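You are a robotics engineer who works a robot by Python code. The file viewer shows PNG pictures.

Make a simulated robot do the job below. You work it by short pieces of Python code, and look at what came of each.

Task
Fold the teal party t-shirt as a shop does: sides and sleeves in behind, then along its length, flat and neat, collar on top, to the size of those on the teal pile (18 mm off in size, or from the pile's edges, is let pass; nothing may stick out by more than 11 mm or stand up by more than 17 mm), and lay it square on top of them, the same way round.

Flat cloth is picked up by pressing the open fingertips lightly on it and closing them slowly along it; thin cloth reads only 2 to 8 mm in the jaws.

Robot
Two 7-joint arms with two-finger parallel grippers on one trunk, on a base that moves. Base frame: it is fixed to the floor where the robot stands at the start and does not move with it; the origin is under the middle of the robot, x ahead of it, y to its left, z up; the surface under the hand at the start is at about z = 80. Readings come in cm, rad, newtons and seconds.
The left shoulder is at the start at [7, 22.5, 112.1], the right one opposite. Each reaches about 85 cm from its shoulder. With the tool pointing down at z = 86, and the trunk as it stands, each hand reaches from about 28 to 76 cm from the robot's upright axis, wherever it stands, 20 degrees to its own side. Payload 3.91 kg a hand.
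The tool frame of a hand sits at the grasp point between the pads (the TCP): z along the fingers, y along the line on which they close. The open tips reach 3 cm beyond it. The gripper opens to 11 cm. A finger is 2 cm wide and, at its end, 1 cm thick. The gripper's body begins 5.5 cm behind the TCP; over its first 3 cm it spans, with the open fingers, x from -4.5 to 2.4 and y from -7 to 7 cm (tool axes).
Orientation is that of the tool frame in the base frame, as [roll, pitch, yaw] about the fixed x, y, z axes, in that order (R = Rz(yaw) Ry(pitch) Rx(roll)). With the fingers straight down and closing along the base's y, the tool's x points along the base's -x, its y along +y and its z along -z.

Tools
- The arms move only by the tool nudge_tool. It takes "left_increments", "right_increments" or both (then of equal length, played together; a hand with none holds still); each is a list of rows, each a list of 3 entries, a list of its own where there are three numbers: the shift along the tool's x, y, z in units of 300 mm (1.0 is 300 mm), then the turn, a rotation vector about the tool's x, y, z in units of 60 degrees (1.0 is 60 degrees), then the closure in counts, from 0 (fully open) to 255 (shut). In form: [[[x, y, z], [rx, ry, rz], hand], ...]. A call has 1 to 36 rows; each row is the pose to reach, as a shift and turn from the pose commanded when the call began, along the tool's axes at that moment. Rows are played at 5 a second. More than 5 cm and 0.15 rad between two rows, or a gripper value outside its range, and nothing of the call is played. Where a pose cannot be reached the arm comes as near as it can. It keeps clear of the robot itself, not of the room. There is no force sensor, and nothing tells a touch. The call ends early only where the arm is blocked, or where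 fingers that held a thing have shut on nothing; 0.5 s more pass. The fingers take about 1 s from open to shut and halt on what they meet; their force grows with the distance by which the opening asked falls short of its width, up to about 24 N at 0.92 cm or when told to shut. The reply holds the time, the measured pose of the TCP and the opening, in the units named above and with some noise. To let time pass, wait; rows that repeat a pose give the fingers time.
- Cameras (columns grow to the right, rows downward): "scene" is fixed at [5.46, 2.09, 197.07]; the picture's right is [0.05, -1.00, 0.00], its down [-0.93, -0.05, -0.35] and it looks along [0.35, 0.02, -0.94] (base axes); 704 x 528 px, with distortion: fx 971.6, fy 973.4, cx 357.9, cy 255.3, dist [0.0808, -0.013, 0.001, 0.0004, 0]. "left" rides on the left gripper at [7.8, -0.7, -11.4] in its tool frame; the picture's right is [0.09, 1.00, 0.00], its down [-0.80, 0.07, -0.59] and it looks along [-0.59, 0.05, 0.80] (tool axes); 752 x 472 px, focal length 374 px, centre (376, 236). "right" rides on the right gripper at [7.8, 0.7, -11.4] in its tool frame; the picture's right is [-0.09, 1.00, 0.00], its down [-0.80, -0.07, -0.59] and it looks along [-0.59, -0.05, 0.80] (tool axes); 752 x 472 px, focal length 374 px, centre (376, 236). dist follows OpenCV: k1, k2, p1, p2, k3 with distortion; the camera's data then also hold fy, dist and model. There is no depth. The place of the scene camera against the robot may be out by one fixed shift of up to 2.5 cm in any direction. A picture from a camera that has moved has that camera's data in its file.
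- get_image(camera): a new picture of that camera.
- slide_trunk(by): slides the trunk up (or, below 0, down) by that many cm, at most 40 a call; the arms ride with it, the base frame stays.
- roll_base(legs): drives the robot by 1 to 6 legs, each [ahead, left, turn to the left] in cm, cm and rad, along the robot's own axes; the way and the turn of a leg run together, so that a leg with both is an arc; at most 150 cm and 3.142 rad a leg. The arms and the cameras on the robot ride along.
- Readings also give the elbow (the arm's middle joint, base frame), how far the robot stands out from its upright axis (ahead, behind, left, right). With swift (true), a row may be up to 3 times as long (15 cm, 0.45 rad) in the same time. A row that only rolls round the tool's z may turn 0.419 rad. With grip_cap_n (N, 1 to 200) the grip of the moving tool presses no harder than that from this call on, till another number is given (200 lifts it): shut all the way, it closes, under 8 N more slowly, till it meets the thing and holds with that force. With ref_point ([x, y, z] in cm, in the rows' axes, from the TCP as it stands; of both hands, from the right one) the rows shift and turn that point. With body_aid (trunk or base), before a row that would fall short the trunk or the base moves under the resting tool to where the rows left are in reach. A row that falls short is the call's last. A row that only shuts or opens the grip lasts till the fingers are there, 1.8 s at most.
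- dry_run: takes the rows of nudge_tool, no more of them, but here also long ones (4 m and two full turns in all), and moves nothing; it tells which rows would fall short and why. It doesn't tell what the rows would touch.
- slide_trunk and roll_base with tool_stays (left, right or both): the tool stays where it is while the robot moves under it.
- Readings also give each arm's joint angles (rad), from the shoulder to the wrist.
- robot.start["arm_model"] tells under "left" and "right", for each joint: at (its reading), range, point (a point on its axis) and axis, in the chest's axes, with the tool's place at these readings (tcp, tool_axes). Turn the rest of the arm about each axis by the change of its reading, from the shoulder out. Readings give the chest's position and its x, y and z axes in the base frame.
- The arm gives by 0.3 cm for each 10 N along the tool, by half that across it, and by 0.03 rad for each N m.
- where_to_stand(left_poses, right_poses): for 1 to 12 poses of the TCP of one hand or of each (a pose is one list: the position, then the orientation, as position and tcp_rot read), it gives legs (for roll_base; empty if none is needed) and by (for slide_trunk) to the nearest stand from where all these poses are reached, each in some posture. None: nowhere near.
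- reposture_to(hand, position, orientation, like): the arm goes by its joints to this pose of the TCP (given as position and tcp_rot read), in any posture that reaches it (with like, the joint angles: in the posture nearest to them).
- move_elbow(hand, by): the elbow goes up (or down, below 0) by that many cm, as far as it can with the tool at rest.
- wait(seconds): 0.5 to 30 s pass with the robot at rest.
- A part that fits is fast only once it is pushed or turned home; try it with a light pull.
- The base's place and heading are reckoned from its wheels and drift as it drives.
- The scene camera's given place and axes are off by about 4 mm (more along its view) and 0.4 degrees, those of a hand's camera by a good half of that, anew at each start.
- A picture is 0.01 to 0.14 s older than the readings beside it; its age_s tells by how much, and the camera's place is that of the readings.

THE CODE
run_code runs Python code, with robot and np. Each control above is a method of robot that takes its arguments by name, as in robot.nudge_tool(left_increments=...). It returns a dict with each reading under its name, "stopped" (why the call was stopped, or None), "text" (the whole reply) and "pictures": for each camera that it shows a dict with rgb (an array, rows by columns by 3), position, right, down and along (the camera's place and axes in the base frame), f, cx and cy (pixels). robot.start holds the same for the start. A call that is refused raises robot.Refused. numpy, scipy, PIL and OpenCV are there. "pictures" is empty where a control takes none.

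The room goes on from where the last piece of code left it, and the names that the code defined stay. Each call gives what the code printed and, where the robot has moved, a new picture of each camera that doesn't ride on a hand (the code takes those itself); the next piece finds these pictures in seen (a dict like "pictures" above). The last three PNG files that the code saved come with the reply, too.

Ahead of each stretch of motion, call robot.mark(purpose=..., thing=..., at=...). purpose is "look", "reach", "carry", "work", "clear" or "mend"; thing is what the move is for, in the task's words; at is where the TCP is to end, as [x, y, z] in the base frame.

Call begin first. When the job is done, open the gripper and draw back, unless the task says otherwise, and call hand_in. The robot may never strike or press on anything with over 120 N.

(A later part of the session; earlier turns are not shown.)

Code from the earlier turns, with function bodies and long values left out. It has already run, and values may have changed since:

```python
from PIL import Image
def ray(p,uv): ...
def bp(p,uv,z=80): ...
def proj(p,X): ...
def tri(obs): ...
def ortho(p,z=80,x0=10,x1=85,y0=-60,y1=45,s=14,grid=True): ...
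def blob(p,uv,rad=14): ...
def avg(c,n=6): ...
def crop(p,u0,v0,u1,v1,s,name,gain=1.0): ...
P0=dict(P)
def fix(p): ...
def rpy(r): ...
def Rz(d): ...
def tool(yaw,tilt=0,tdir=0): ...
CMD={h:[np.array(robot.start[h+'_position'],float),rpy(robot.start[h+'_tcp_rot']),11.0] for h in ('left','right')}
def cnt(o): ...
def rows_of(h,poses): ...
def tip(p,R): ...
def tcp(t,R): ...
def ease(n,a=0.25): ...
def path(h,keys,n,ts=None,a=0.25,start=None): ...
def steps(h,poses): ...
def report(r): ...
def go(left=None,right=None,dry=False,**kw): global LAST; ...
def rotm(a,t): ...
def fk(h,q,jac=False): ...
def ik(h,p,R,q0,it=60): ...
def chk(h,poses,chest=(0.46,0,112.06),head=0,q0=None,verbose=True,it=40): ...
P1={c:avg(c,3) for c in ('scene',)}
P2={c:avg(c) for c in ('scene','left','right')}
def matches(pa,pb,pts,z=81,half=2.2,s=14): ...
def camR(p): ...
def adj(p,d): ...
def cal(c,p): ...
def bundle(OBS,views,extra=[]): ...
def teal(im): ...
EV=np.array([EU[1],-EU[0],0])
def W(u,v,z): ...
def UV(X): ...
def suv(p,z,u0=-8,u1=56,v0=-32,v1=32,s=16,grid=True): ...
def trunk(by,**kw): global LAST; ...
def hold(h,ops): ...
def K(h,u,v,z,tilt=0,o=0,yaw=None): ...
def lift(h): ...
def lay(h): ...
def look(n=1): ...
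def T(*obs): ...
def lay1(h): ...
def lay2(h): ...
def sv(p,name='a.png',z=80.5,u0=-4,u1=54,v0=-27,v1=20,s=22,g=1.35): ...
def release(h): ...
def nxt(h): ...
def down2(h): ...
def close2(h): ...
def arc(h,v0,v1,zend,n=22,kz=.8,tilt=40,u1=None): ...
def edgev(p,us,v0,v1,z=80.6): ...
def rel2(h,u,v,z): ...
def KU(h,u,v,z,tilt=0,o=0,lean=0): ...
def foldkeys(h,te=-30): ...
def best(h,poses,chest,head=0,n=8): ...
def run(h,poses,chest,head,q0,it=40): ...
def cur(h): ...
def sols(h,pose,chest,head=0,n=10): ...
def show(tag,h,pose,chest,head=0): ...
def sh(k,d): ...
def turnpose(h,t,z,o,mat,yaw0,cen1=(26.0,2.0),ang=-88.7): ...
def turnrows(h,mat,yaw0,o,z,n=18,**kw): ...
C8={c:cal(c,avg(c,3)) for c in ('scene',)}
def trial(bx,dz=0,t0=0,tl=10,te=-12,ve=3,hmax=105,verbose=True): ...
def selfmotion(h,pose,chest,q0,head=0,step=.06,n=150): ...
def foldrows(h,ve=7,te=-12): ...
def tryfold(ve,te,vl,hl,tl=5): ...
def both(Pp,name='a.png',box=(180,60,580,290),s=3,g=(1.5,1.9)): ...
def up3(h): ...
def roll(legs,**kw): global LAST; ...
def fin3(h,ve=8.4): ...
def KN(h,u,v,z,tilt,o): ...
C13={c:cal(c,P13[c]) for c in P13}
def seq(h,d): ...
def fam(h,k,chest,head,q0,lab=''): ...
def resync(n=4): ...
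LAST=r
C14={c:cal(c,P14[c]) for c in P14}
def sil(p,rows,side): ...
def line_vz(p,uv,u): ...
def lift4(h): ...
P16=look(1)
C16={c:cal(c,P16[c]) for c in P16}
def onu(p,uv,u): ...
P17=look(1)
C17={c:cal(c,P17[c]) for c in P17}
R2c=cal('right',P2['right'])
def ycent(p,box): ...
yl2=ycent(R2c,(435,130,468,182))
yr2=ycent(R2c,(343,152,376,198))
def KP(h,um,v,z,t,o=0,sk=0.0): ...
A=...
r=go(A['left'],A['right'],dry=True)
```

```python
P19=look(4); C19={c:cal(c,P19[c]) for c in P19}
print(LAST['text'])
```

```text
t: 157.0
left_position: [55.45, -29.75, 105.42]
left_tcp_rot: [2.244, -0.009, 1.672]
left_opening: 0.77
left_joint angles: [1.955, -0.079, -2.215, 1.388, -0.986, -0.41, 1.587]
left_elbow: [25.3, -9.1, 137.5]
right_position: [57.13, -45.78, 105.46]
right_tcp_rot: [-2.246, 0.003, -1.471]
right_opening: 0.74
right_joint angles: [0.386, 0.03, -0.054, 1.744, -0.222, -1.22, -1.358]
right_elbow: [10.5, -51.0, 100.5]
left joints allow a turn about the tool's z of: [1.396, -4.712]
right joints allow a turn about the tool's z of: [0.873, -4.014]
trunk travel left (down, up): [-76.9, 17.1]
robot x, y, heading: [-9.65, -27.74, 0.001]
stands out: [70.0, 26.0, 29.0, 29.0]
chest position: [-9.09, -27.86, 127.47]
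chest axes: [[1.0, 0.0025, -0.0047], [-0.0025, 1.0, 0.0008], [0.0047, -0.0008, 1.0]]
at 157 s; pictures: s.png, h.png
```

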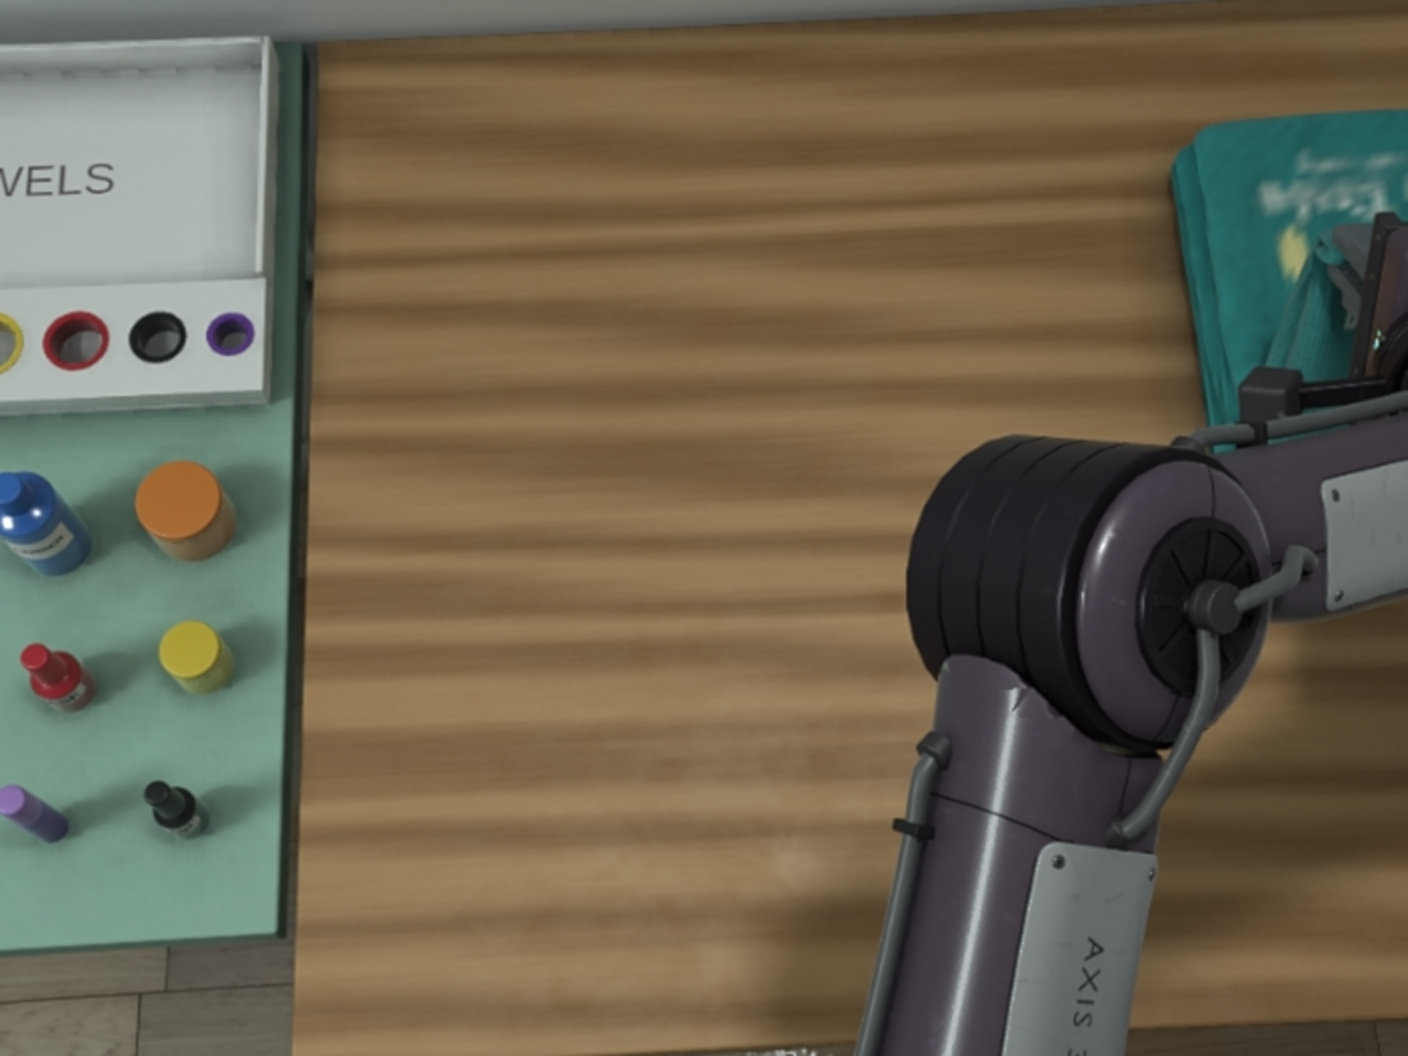

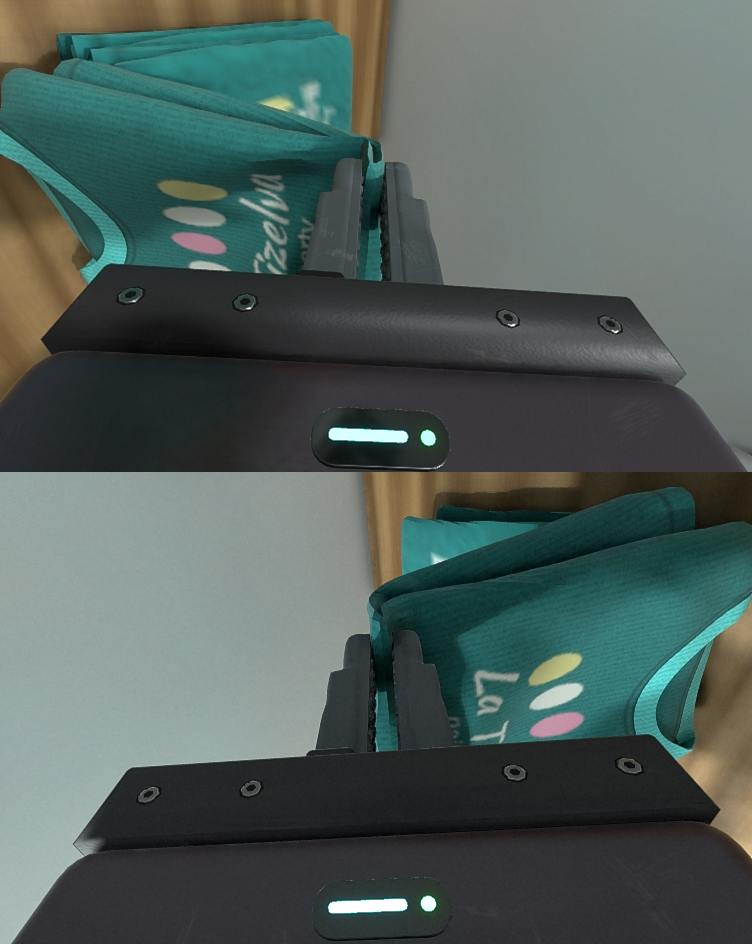

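```python
crop(P19['left'],0,0,400,200,3,'a.png',1.7)
crop(P19['right'],352,0,752,200,3,'b.png',2.4)
for h in ('left','right'): print(h,UV(C19[h]['position']),C19[h]['position'][2])
for nm,uv in (('pile top far-left',(350,37)),('pile top near-left',(115,60)),('hem',(60,65)),('shoulder',(3,72))):
    print(nm,[np.r_[UV(bp(C19['left'],uv,z))[0],z].round(1) for z in (82,85.3,87)])
for nm,uv in (('pile top far-right',(402,46)),('hem',(690,17)),('shoulder',(750,52))):
    print(nm,[np.r_[UV(bp(C19['right'],uv,z))[0],z].round(1) for z in (82,85.3,87)])
```

```text
left [[ 2.16 -8.18]] 112.0007846753672
right [[-29.23  -7.93]] 112.27271233539979
pile top far-left [array([-4.6, 26.2, 82. ]), array([-3.9, 22.4, 85.3]), array([-3.5, 20.5, 87. ])]
pile top near-left [array([-4.5,  2.6, 82. ]), array([-3.8,  1.4, 85.3]), array([-3.4,  0.8, 87. ])]
hem [array([-4.5, -0.5, 82. ]), array([-3.7, -1.4, 85.3]), array([-3.4, -1.8, 87. ])]
shoulder [array([-4.5, -3.3, 82. ]), array([-3.8, -3.8, 85.3]), array([-3.4, -4.1, 87. ])]
pile top far-right [array([-21.1,  26.5,  82. ]), array([-22. ,  22.8,  85.3]), array([-22.5,  20.8,  87. ])]
hem [array([-24.6,   0.6,  82. ]), array([-25.1,  -0.3,  85.3]), array([-25.4,  -0.8,  87. ])]
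shoulder [array([-23. ,  -2.8,  82. ]), array([-23.7,  -3.3,  85.3]), array([-24. ,  -3.6,  87. ])]
at 157 s; pictures: a.png, b.png
```

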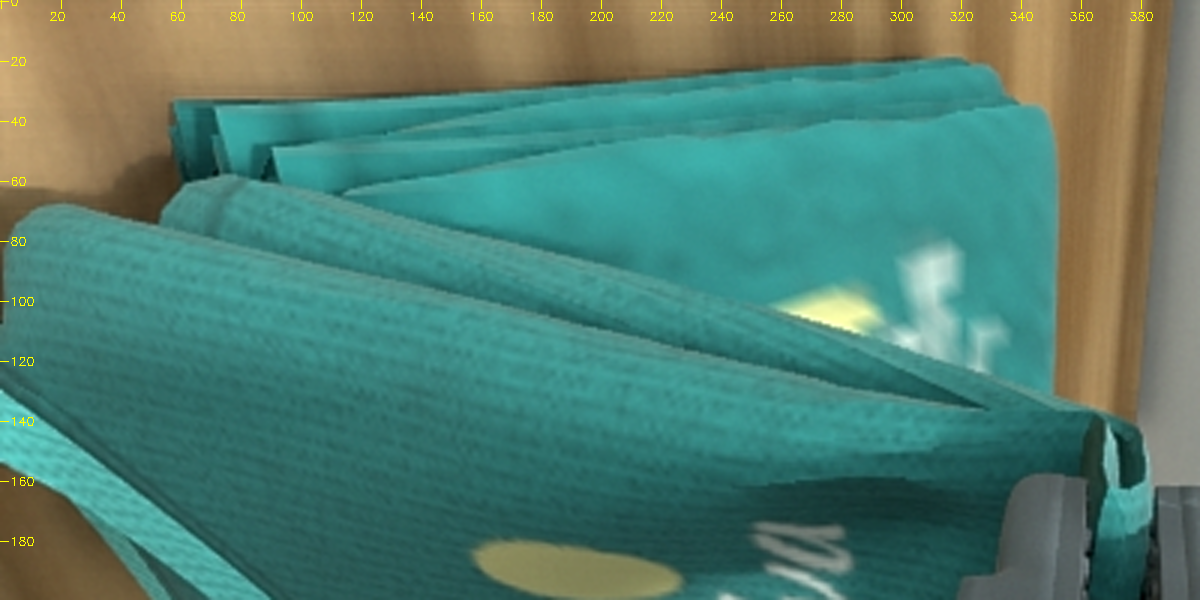

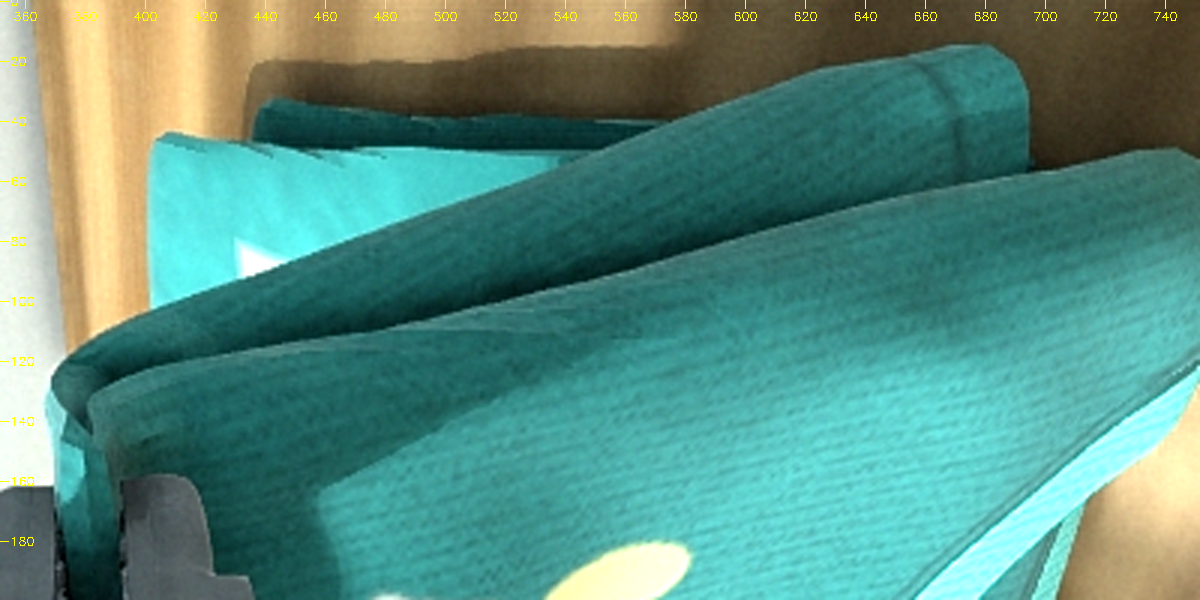

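```python
names=[k for k,v in globals().items() if isinstance(v,dict) and ('scene' in v or 'left' in v) and k not in('CMD',) and isinstance(v.get('scene',v.get('left')),dict) and 'rgb' in v.get('scene',v.get('left'))]
for k in names:
    v=globals()[k]
    print(k,list(v.keys()),[np.r_[UV(v[h]['position'])[0],v[h]['position'][2]].round(1) for h in ('left','right') if h in v])
```

```text
seen ['scene'] []
P ['scene', 'left', 'right'] [array([ 48.8,  -6.6, 122.6]), array([  9.6, -11.1, 115.8])]
P0 ['scene', 'left', 'right'] [array([ 48.8,  -6.6, 122.6]), array([  9.6, -11.1, 115.8])]
P1 ['scene'] []
P2 ['scene', 'left', 'right'] [array([ 54.4,   2.1, 115.5]), array([-13. ,  -4.5, 119.5])]
P3 ['scene', 'left', 'right'] [array([53.6,  9.4, 96.9]), array([-6. ,  9.5, 96.9])]
P4 ['left', 'right'] [array([53.6,  9.4, 94.6]), array([-5.9,  9.6, 94.7])]
P5 ['scene', 'left', 'right'] [array([ 53.5, -30.5,  91.1]), array([ -6.1, -30.6,  91.1])]
C5 ['scene', 'left', 'right'] [array([ 53.4, -30.5,  91.1]), array([ -6. , -30.3,  91.4])]
P6 ['left', 'right'] [array([44.4, 12.8, 94.7]), array([-6.1,  3.8, 94.6])]
C6 ['scene', 'left', 'right'] [array([44.1, 12.8, 97.9]), array([-5.9,  4.9, 98. ])]
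P7 ['scene', 'left', 'right'] [array([ 45. , -24.6, 102.6]), array([ -6.1, -16.6, 102.3])]
C7 ['scene', 'left', 'right'] [array([ 44.9, -24.6, 102.5]), array([ -6. , -16.3, 102.4])]
P8 ['scene', 'left', 'right'] [array([26.9, 18.2, 95. ]), array([ 27.6, -23. ,  94.9])]
C8 ['scene'] []
P9 ['left', 'right'] [array([ 42.1, -22.1,  94.9]), array([ 11.1, -22.2,  94.8])]
C9 ['left', 'right'] [array([ 41.9, -22.1,  94.9]), array([ 12.5, -22.2,  94.9])]
P10 ['scene', 'left', 'right'] [array([ 42.1,  -9.3, 112.8]), array([ 10.9,  -9.5, 112.8])]
C10 ['scene', 'left', 'right'] [array([ 41.9,  -9.3, 112.7]), array([ 11. ,  -9.2, 112.7])]
P11 ['scene', 'left', 'right'] [array([42.6,  8.1, 97.6]), array([11.4,  8. , 97.7])]
C11 ['scene', 'left', 'right'] [array([42.5,  8.1, 97.6]), array([11.5,  8.4, 97.7])]
P12 ['scene', 'left', 'right'] [array([ 42.6,  11.7, 101.8]), array([ 11.4,  11.6, 101.8])]
C12 ['scene', 'left', 'right'] [array([ 42.5,  11.7, 101.7]), array([ 11.5,  11.9, 101.9])]
P13 ['scene', 'left', 'right'] [array([ 43.6,  -0.1, 105.4]), array([ 11.4,  -0.3, 105.5])]
C13 ['scene', 'left', 'right'] [array([ 43.4,  -0.2, 105.4]), array([ 11.5,   0.1, 105.5])]
P14 ['scene', 'left', 'right'] [array([ 43.6, -18.6,  95.3]), array([ 11.8, -18.8,  95.3])]
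C14 ['scene', 'left', 'right'] [array([ 43.5, -18.6,  95.3]), array([ 11.9, -18.6,  95.5])]
Cc ['scene', 'left', 'right'] [array([ 43.5, -18.6,  95.3]), array([ 11.9, -18.6,  95.5])]
P15 ['left', 'right'] [array([ 43.9, -18.2,  90.2]), array([ 12.2, -18.7,  90.3])]
C15 ['scene', 'left', 'right'] [array([ 43.8, -18.2,  91.4]), array([ 12.3, -18.6,  91.5])]
P16 ['scene', 'left', 'right'] [array([ 34. , -15.3, 116.2]), array([  2.4, -15.5, 116.3])]
C16 ['scene', 'left', 'right'] [array([ 33.9, -15.3, 116.2]), array([  2.4, -15.3, 116.5])]
P17 ['scene', 'left', 'right'] [array([  3. , -22. , 116.2]), array([-28.7, -22.1, 116.2])]
C17 ['scene', 'left', 'right'] [array([  2.9, -22. , 116.2]), array([-28.6, -21.9, 116.5])]
P18 ['scene', 'left', 'right'] [array([  2.3,  -8.2, 112. ]), array([-29.3,  -8.2, 112. ])]
C18 ['scene', 'left', 'right'] [array([  2.2,  -8.2, 112. ]), array([-29.2,  -7.9, 112.3])]
P19 ['scene', 'left', 'right'] [array([  2.3,  -8.2, 112. ]), array([-29.3,  -8.2, 112. ])]
C19 ['scene', 'left', 'right'] [array([  2.2,  -8.2, 112. ]), array([-29.2,  -7.9, 112.3])]
at 157 s; pictures: none, as the robot has not moved
```

```python
im=suv(C14['scene'],80.8,10,46,-16,20,26)
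print(type(im))
(im if isinstance(im,Image.Image) else Image.fromarray(im)).save('a.png')
Image.fromarray(np.clip(np.vstack([C17['left']['rgb'],C17['right']['rgb']])*1.5,0,255).astype(np.uint8)).save('b.png')
Image.fromarray(np.clip(np.vstack([C13['left']['rgb'],C13['right']['rgb']])*1.5,0,255).astype(np.uint8)).save('c.png')
```

```text
<class 'numpy.ndarray'>
at 157 s; pictures: a.png, b.png, c.png
```

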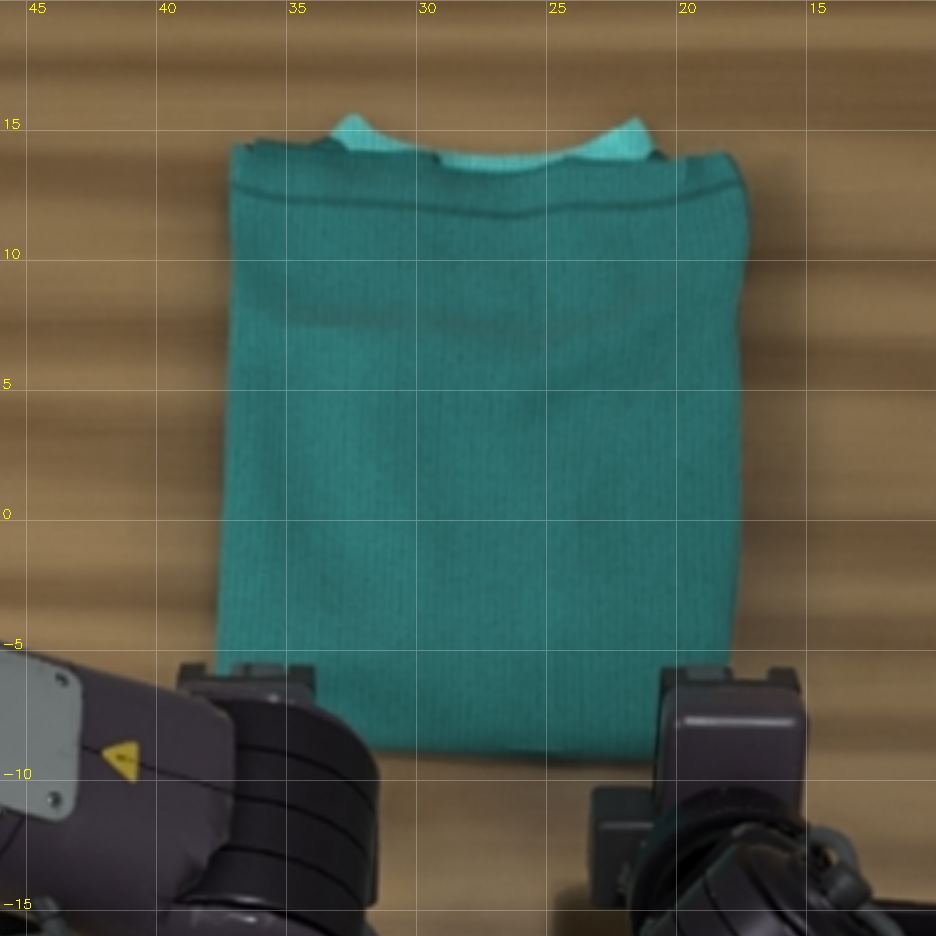

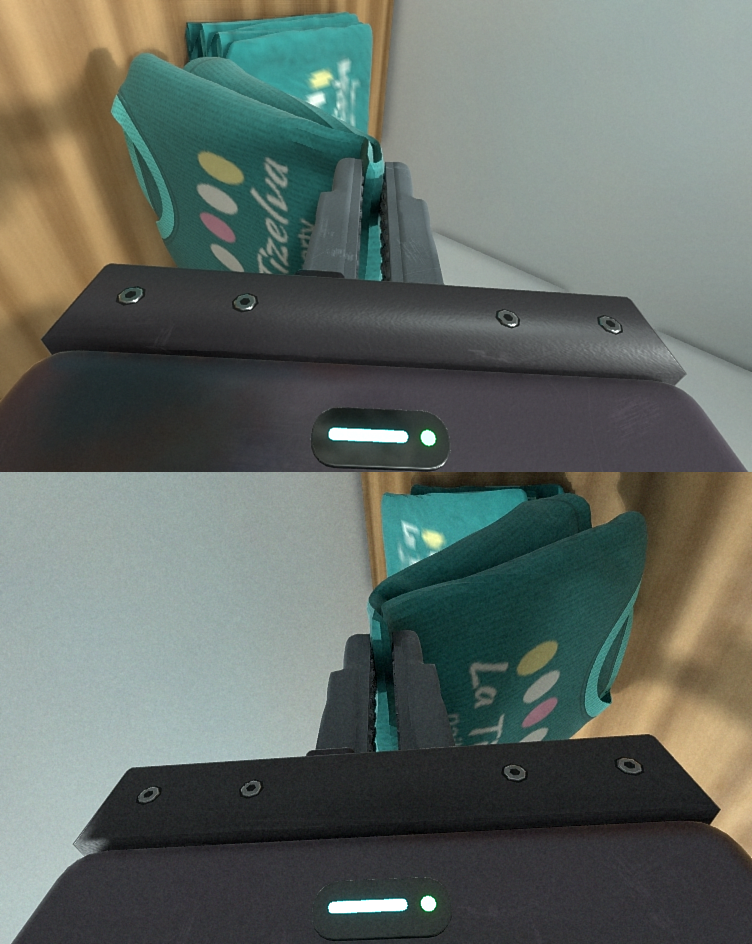

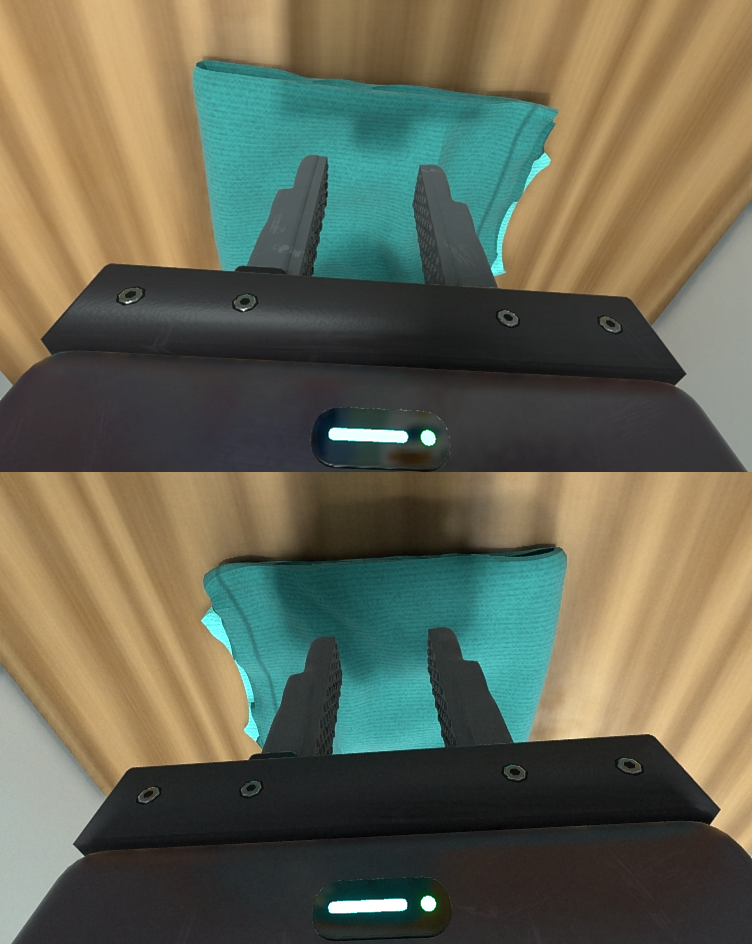

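```python
def atd(p,uv,vz,L):
    o=np.array(p['position']);d=ray(p,uv)[0]
    ts=np.linspace(14,50,721);X=o+ts[:,None]*d;U=UV(X)
    r=np.hypot(U[:,1]-vz[0],X[:,2]-vz[1]);i=np.argmin(abs(r-L));return np.r_[U[i],X[i,2]].round(2)
for nm,Cx in (('17',C17),('19',C19)):
    for h in ('left','right'):
        p=Cx[h];print(nm,h,UV(p['position']),p['position'][2])
vz19=(3.5,103.5)
for L in (18,19,20,21):
    print(L,'hem L',atd(C19['left'],(70,60),vz19,L),'hem R',atd(C19['right'],(675,15),vz19,L))
for L in (20,21,22):
    print(L,'sh L',atd(C19['left'],(18,68),vz19,L),'sh R',atd(C19['right'],(740,50),vz19,L))
crop(C17['left'],80,0,400,200,4,'a.png',1.7)
crop(C17['right'],352,0,672,200,4,'b.png',2.4)
```

```text
17 left [[  2.86 -22.02]] 116.20187490222715
17 right [[-28.61 -21.93]] 116.48755399470106
19 left [[ 2.16 -8.18]] 112.0007846753672
19 right [[-29.23  -7.93]] 112.27271233539979
18 hem L [-3.38 -1.04 86.11] hem R [-25.28   0.25  85.81]
19 hem L [-3.61 -0.73 85.01] hem R [-25.12   0.58  84.75]
20 hem L [-3.85 -0.43 83.9 ] hem R [-24.96   0.91  83.68]
21 hem L [-4.08 -0.13 82.8 ] hem R [-24.8    1.24  82.61]
20 sh L [-3.84 -3.02 84.61] sh R [-23.58  -2.77  84.51]
21 sh L [-4.08 -2.81 83.49] sh R [-23.35  -2.56  83.37]
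22 sh L [-4.33 -2.6  82.37] sh R [-23.13  -2.36  82.29]
at 157 s; pictures: a.png, b.png
```

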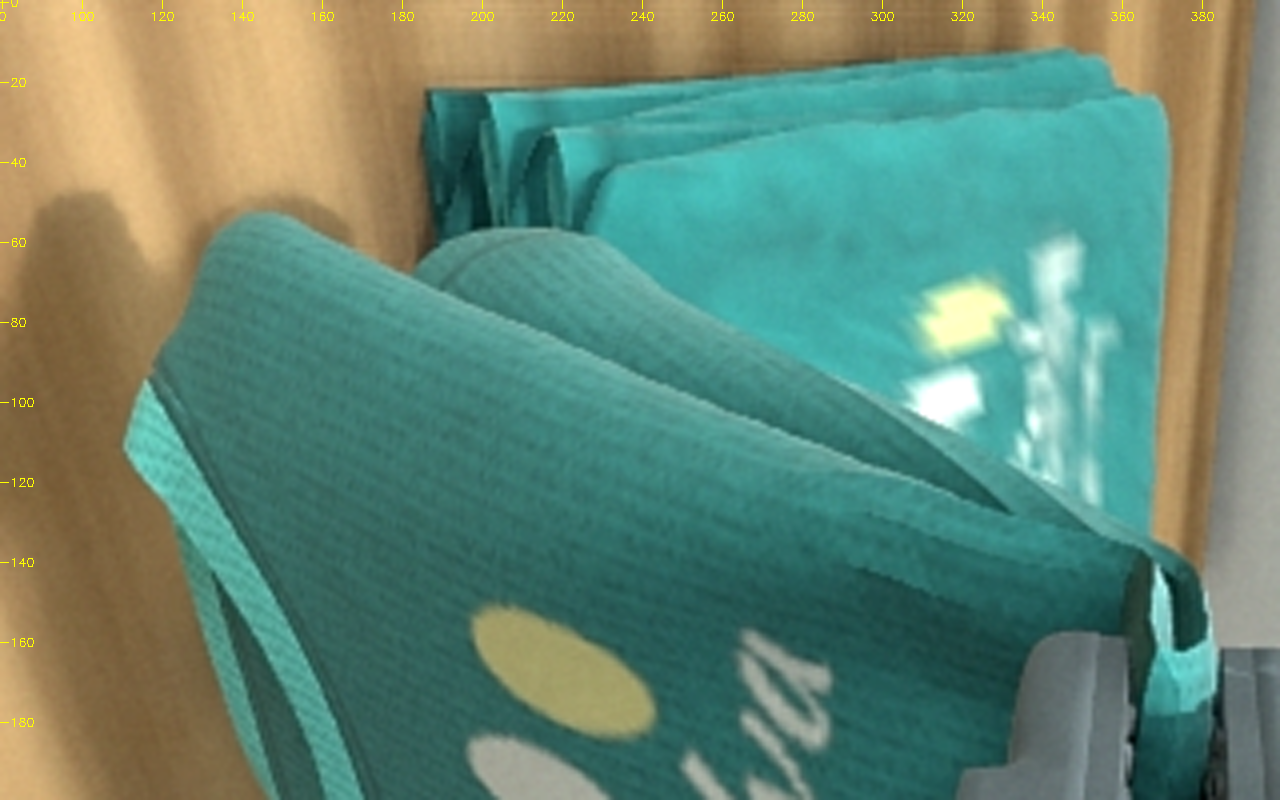

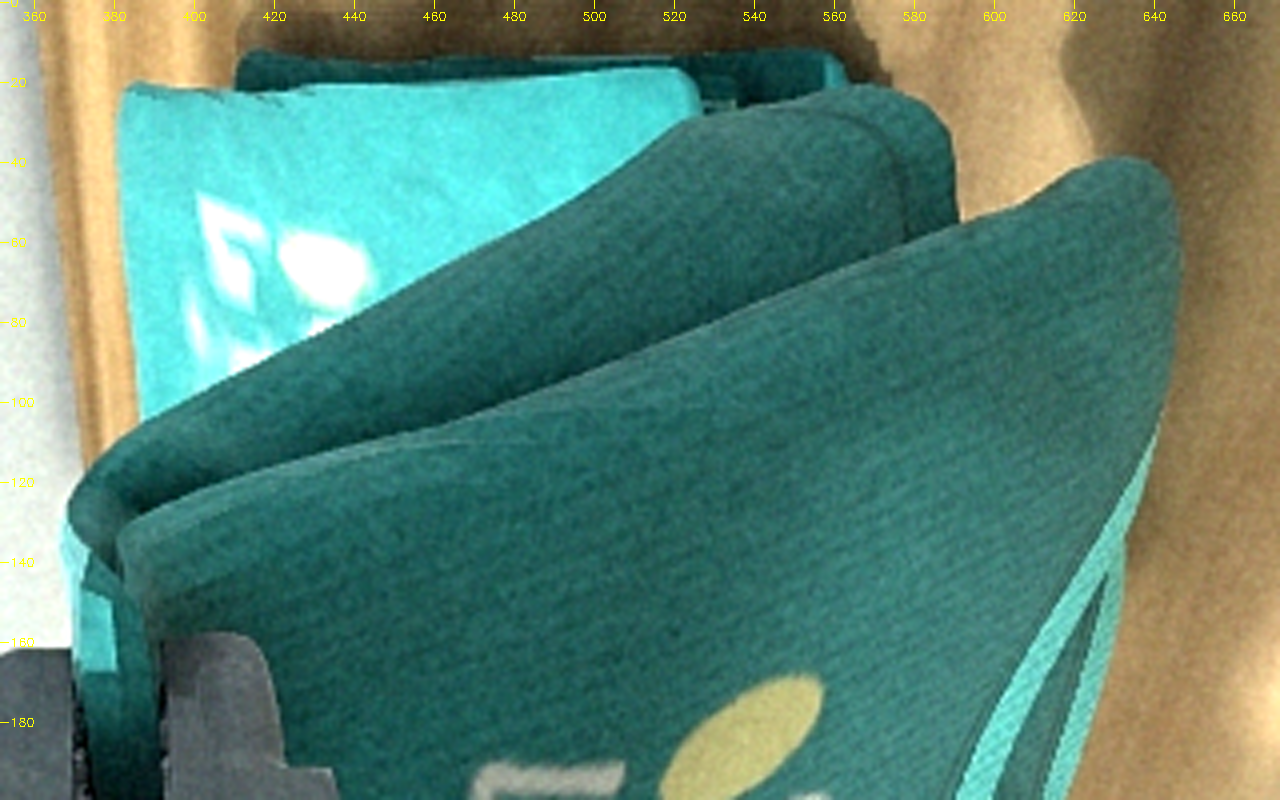

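```python
ks={h:[KP(h,-12.85,5.4,102.8,50,sk=.15),KP(h,-12.7,9.4,100.3,46,sk=.2),KP(h,-12.7,11.4,98.7,43,sk=.2)] for h in CMD}
pl={h:path(h,ks[h],14,ts=[1.2,3.2,4.3]) for h in CMD}
r=go(pl['left'],pl['right'],dry=True)
```

```text
left max step [0.98 0.02]
right max step [0.99 0.02]
every row is in reach
at 157 s; pictures: scene
```

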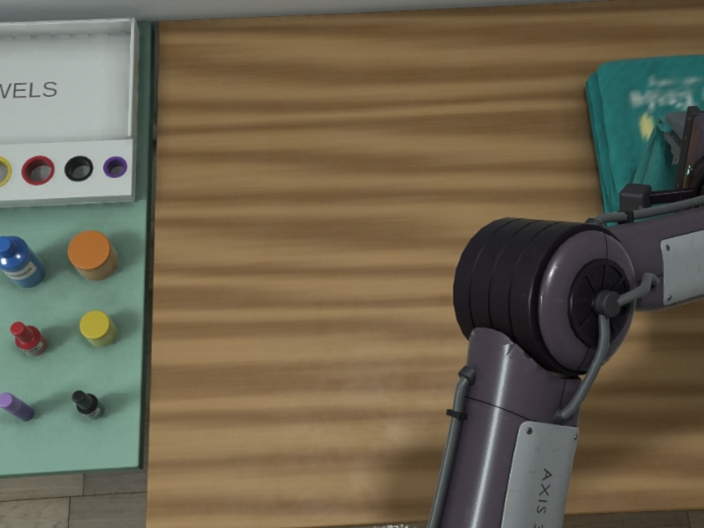

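```python
robot.mark(purpose="carry",thing="folded teal party t-shirt onto the teal pile",at=[float(x) for x in (pl['left'][-1][0]+pl['right'][-1][0])/2])
r=go(pl['left'],pl['right'])
P20=look(4); C20={c:cal(c,P20[c]) for c in P20}
```

```text
t 160.6 stopped None
left [ 63.54 -27.96 100.94] err [0.06 0.11 0.05] rot err [ 0.43 -0.25 -0.04] open 0.77 q [1.712, -0.103, -2.161, 0.885, -0.874, -0.223, 1.182] elbow [26.8, -9.9, 130.5]
right [ 65.34 -44.1  100.97] err [0.05 0.07 0.08] rot err [ 0.29  0.02 -0.  ] open 0.74 q [0.67, 0.002, -0.105, 1.244, -0.15, -1.15, -1.396] elbow [17.6, -50.0, 105.2]
[]
at 161 s; pictures: scene, s.png, h.png
```

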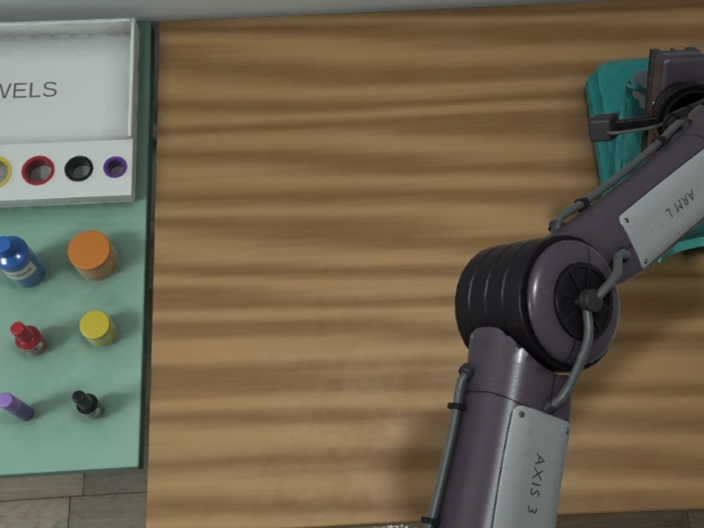

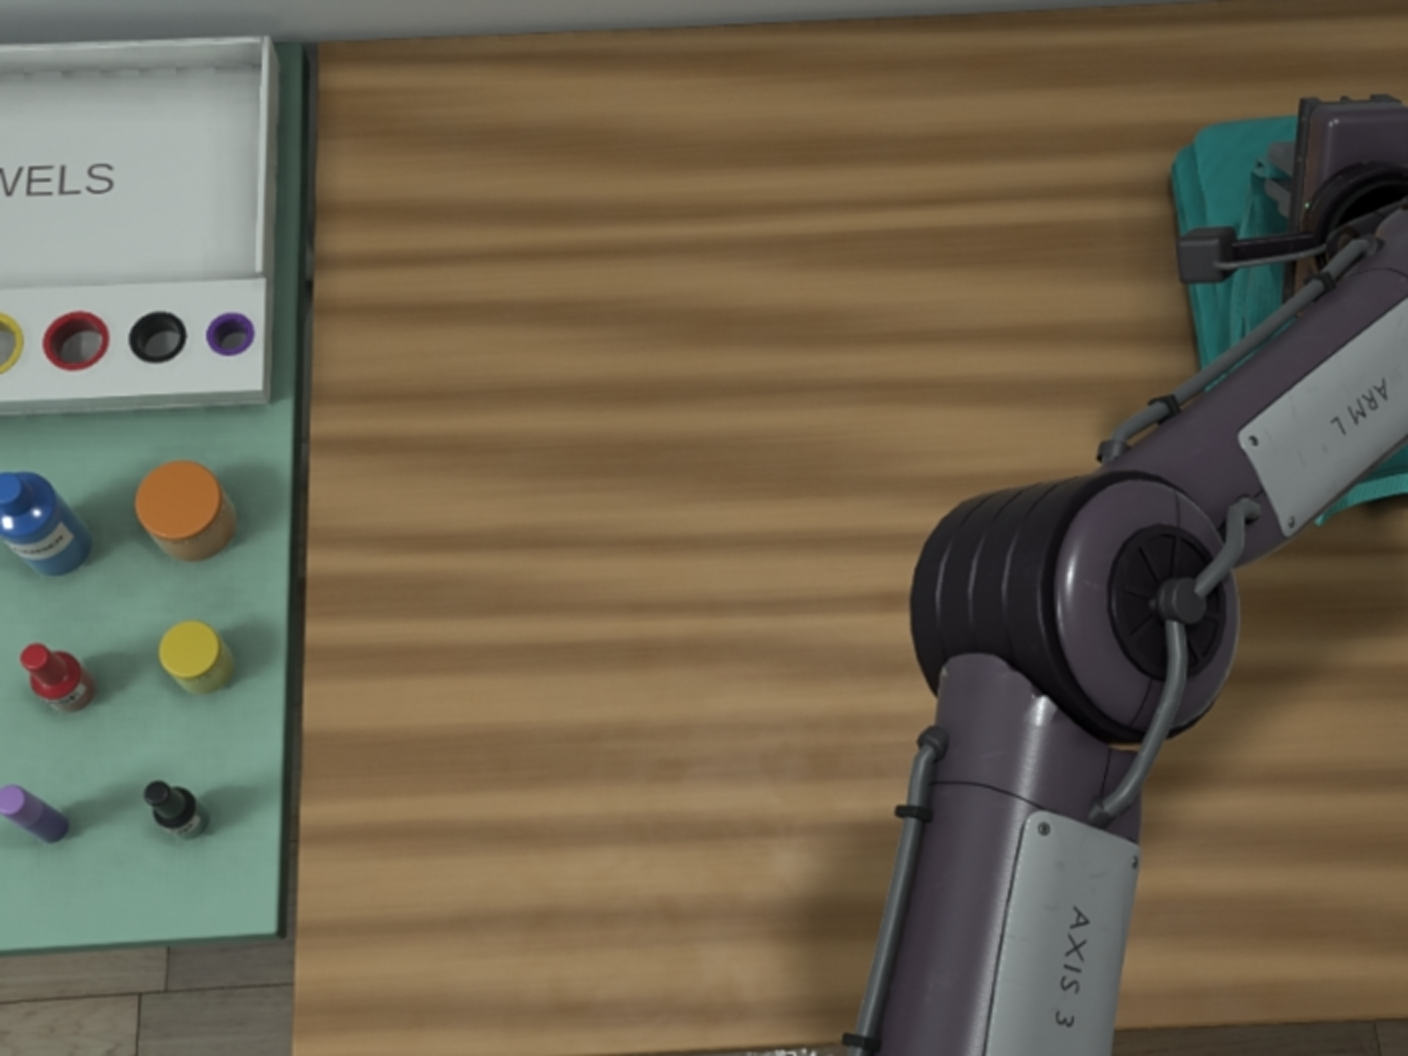

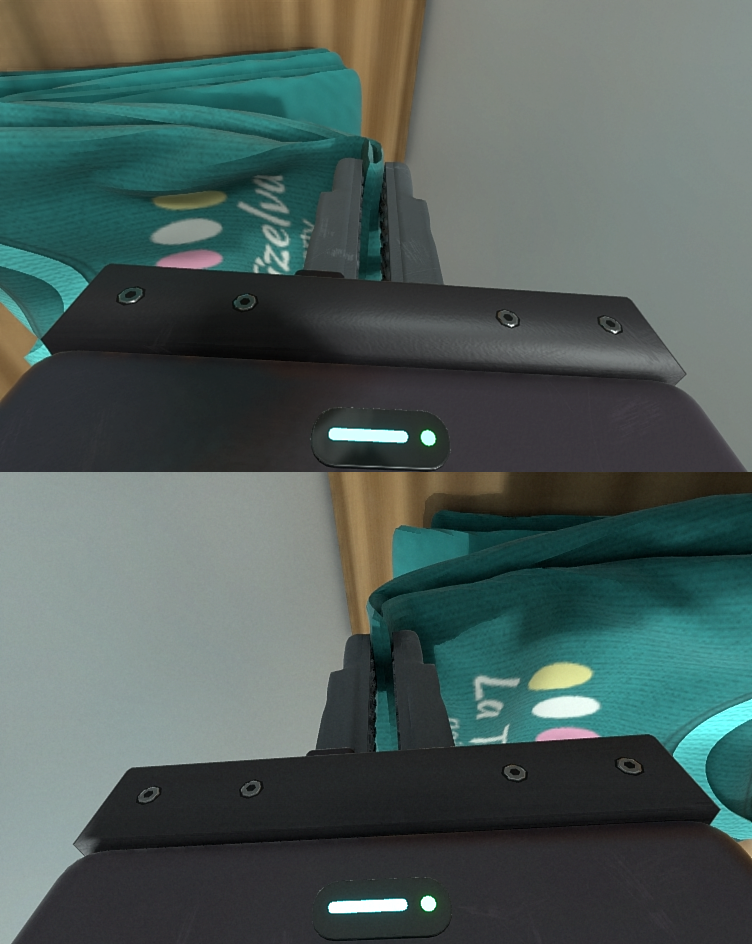

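```python
crop(P20['left'],0,20,400,220,3,'a.png',1.7)
crop(P20['right'],352,0,752,200,3,'b.png',2.6)
for h in ('left','right'): print(h,UV(C20[h]['position']),C20[h]['position'][2])
def zz(p,uv,zs=(85.3,87,89)): return [np.r_[UV(bp(p,uv,z))[0],z].round(1) for z in zs]
for uv in ((750,22),(700,26),(650,34),(600,46),(550,60),(750,82),(650,86),(398,56)): print('R',uv,zz(C20['right'],uv))
for uv in ((2,102),(100,101),(200,108),(2,127),(100,127),(355,70)): print('L',uv,zz(C20['left'],uv))
```

```text
left [[3.17 1.07]] 108.77898577702351
right [[-28.33   1.45]] 109.04764032226849
R (750, 22) [array([-24.6,   2.5,  85.3]), array([-24.9,   2.4,  87. ]), array([-25.2,   2.3,  89. ])]
R (700, 26) [array([-24.4,   4.1,  85.3]), array([-24.7,   3.9,  87. ]), array([-25. ,   3.7,  89. ])]
R (650, 34) [array([-24. ,   6. ,  85.3]), array([-24.4,   5.6,  87. ]), array([-24.7,   5.3,  89. ])]
R (600, 46) [array([-23.4,   8.1,  85.3]), array([-23.8,   7.6,  87. ]), array([-24.2,   7. ,  89. ])]
R (550, 60) [array([-22.6,  10.5,  85.3]), array([-23. ,   9.9,  87. ]), array([-23.5,   9.1,  89. ])]
R (750, 82) [array([-22.3,   1.6,  85.3]), array([-22.7,   1.6,  87. ]), array([-23.2,   1.6,  89. ])]
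R (650, 86) [array([-21.7,   5.3,  85.3]), array([-22.2,   5. ,  87. ]), array([-22.7,   4.7,  89. ])]
R (398, 56) [array([-22. ,  22.2,  85.3]), array([-22.5,  20.7,  87. ]), array([-23.,  19.,  89.])]
L (2, 102) [array([-3.2,  1.1, 85.3]), array([-2.8,  1.1, 87. ]), array([-2.2,  1.1, 89. ])]
L (100, 101) [array([-3.7,  4.7, 85.3]), array([-3.2,  4.4, 87. ]), array([-2.6,  4.1, 89. ])]
L (200, 108) [array([-4.8,  9.6, 85.3]), array([-4.3,  9. , 87. ]), array([-3.6,  8.2, 89. ])]
L (2, 127) [array([-4.3,  0.7, 85.3]), array([-3.8,  0.7, 87. ]), array([-3.1,  0.7, 89. ])]
L (100, 127) [array([-5. ,  4.3, 85.3]), array([-4.4,  4.1, 87. ]), array([-3.7,  3.8, 89. ])]
L (355, 70) [array([-3.8, 22. , 85.3]), array([-3.3, 20.4, 87. ]), array([-2.7, 18.7, 89. ])]
at 161 s; pictures: a.png, b.png
```

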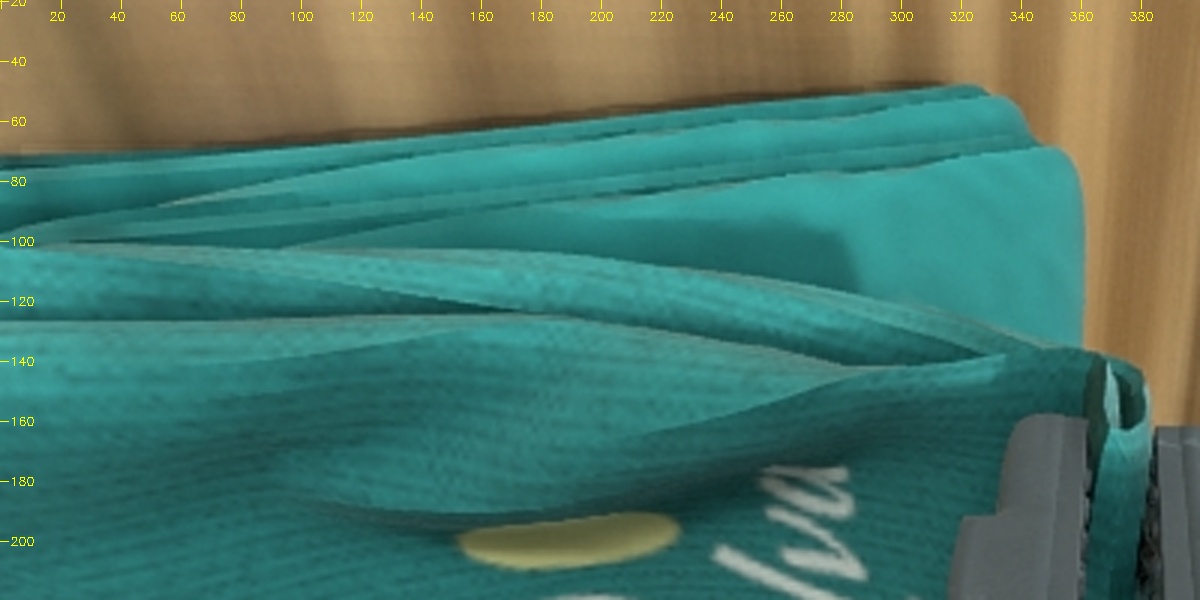

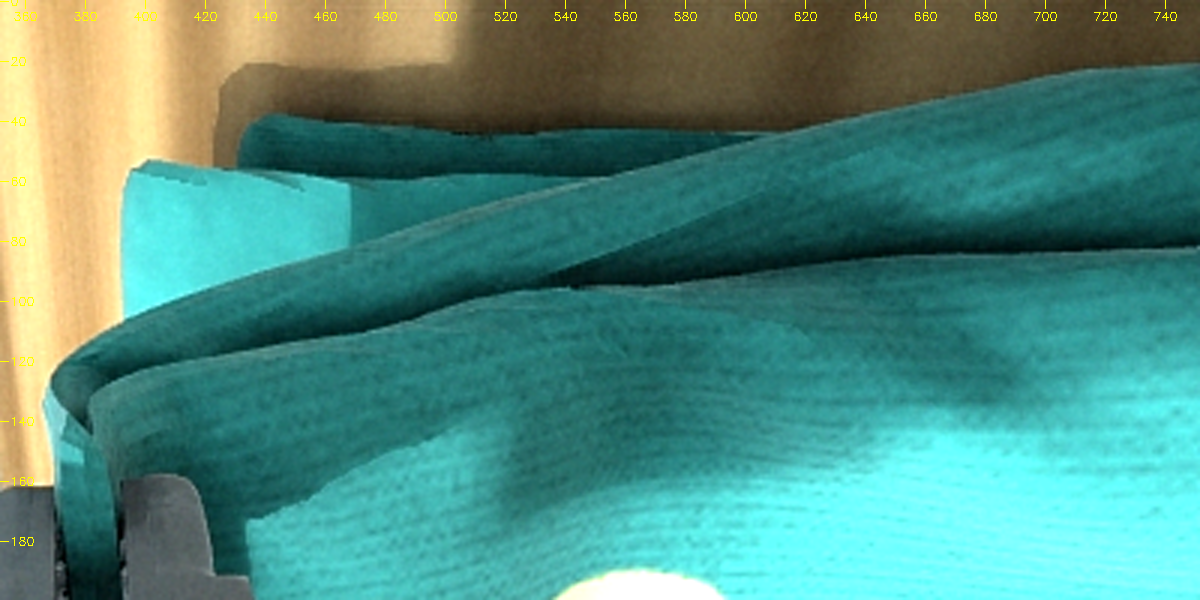

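```python
Image.fromarray(suv(C8['scene'],80.8,2,50,-32,28,16)).save('a.png')
Image.fromarray(suv(cal('scene',P1['scene']),80.3,-8,56,-32,32,14)).save('b.png')
Image.fromarray(np.clip(np.vstack([C16['left']['rgb'],C16['right']['rgb']])*1.5,0,255).astype(np.uint8)).save('c.png')
```

```text
at 161 s; pictures: a.png, b.png, c.png
```

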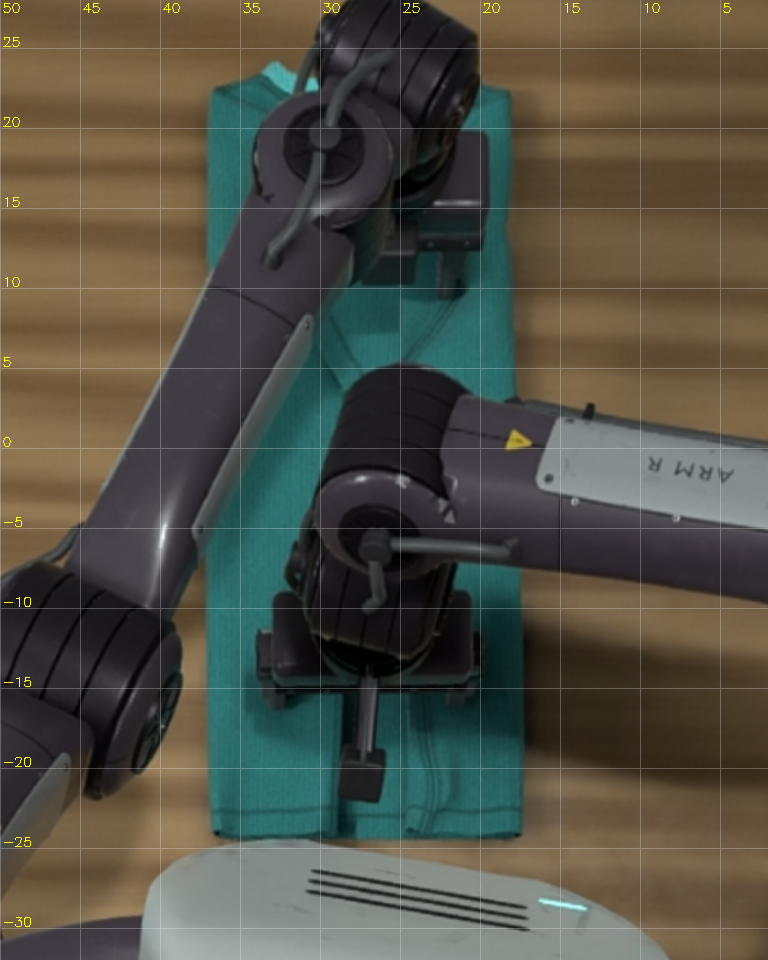

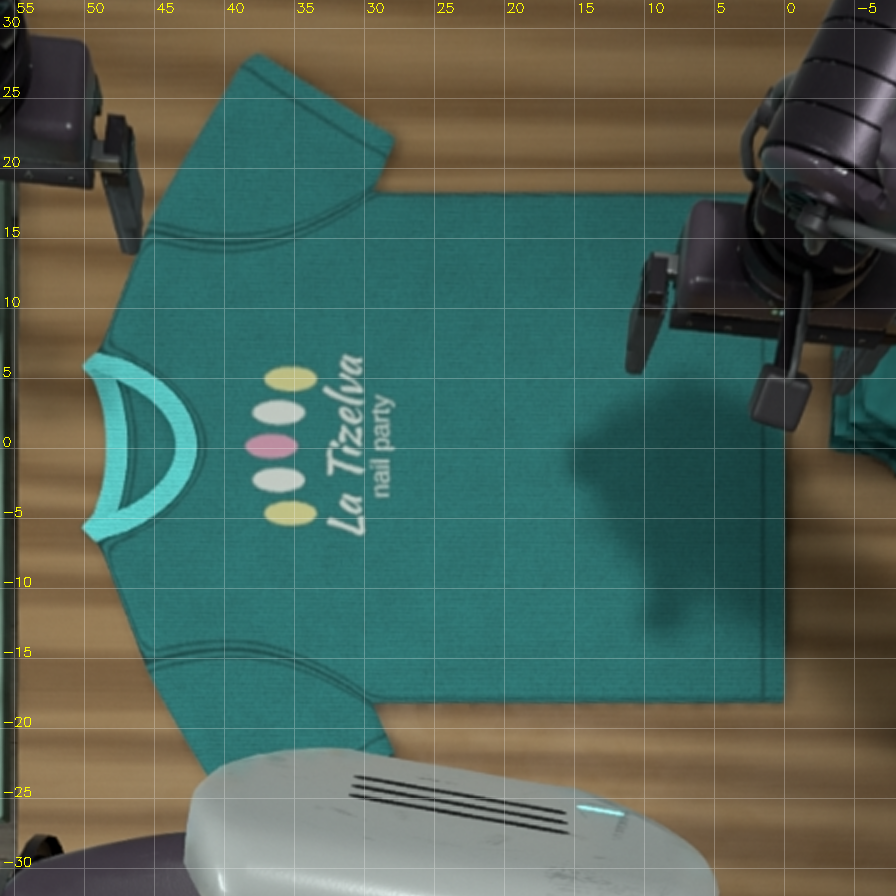

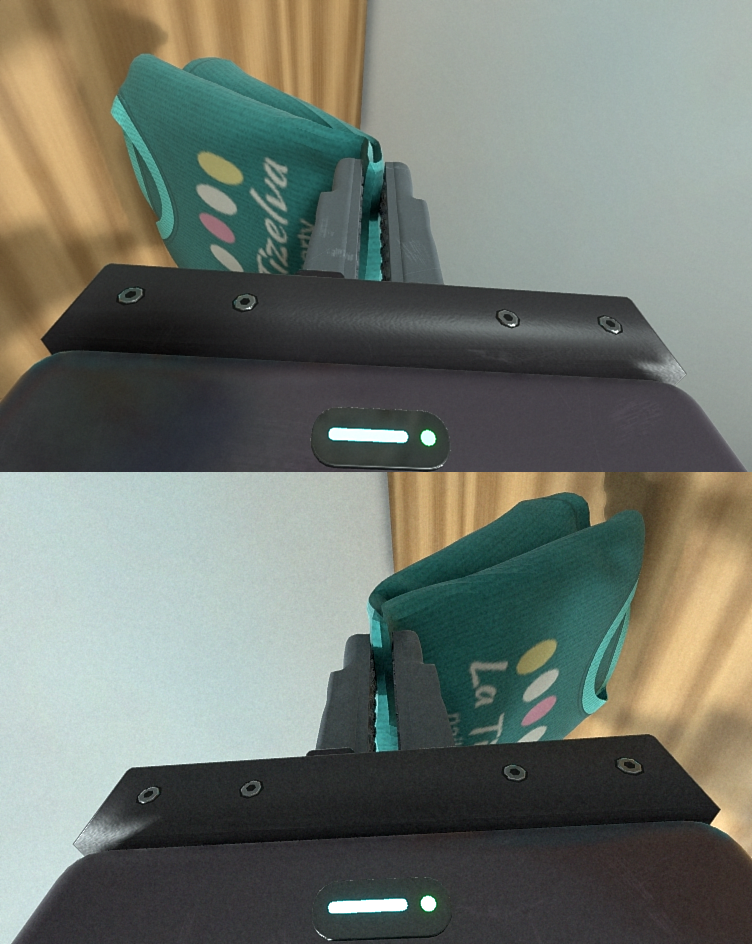

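```python
def tipof(p,h):
    # tool axes from the camera's axes
    A=np.array([[0.09,1,0],[-.8,.07,-.59],[-.59,.05,.8]]) if h=='left' else np.array([[-.09,1,0],[-.8,-.07,-.59],[-.59,-.05,.8]])
    B=np.array([p['right'],p['down'],p['along']])
    U,S,Vt=np.linalg.svd(B.T@A);R=U@Vt
    c=np.array([7.8,-.7 if h=='left' else .7,-11.4])
    t=np.array(p['position'])+R@(np.array([0,0,3])-c)
    return np.r_[UV(t)[0],t[2]],np.degrees(np.arcsin(R[:,2]@EV))
for nm,Pp,Cx,hl,hr,sl,sr in (('16',P16,C16,(215,58),(567,20),(143,54),(632,40)),('17',P17,C17,(215,57),(567,21),(143,53),(632,39))):
    tl,a=tipof(Pp['left'],'left');tr,b=tipof(Pp['right'],'right');print(nm,tl,a,tr,b)
    for L in (18,20,21): print(L,'hem',atd(Cx['left'],hl,tl[1:],L),atd(Cx['right'],hr,tr[1:],L),'sh',atd(Cx['left'],sl,tl[1:],L+1),atd(Cx['right'],sr,tr[1:],L+1))
```

```text
16 [ 26.24  -3.12 108.47] 55.08071917425922 [ 10.15  -3.21 108.67] 55.14392239753269
18 hem [27.5   1.96 91.21] [ 6.75  0.59 91.07] sh [27.89 -2.01 89.5 ] [ 7.88 -3.02 89.66]
20 hem [27.05  3.15 89.49] [ 7.05  1.71 89.27] sh [27.45 -1.03 87.55] [ 8.28 -2.13 87.71]
21 hem [26.83  3.74 88.63] [ 7.2   2.27 88.37] sh [27.23 -0.56 86.59] [ 8.48 -1.68 86.71]
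17 [ -4.77  -9.86 108.49] 55.06701414667712 [-20.88  -9.91 108.62] 55.143850578306775
18 hem [-3.46 -4.76 91.2 ] [-24.22  -6.13  91.04] sh [-3.08 -8.73 89.5 ] [-23.21  -9.71  89.64]
20 hem [-3.89 -3.57 89.48] [-23.91  -5.01  89.24] sh [-3.5  -7.78 87.59] [-22.81  -8.8   87.63]
21 hem [-4.1  -3.   88.66] [-23.76  -4.45  88.34] sh [-3.71 -7.31 86.64] [-22.62  -8.37  86.68]
at 161 s; pictures: none, as the robot has not moved
```

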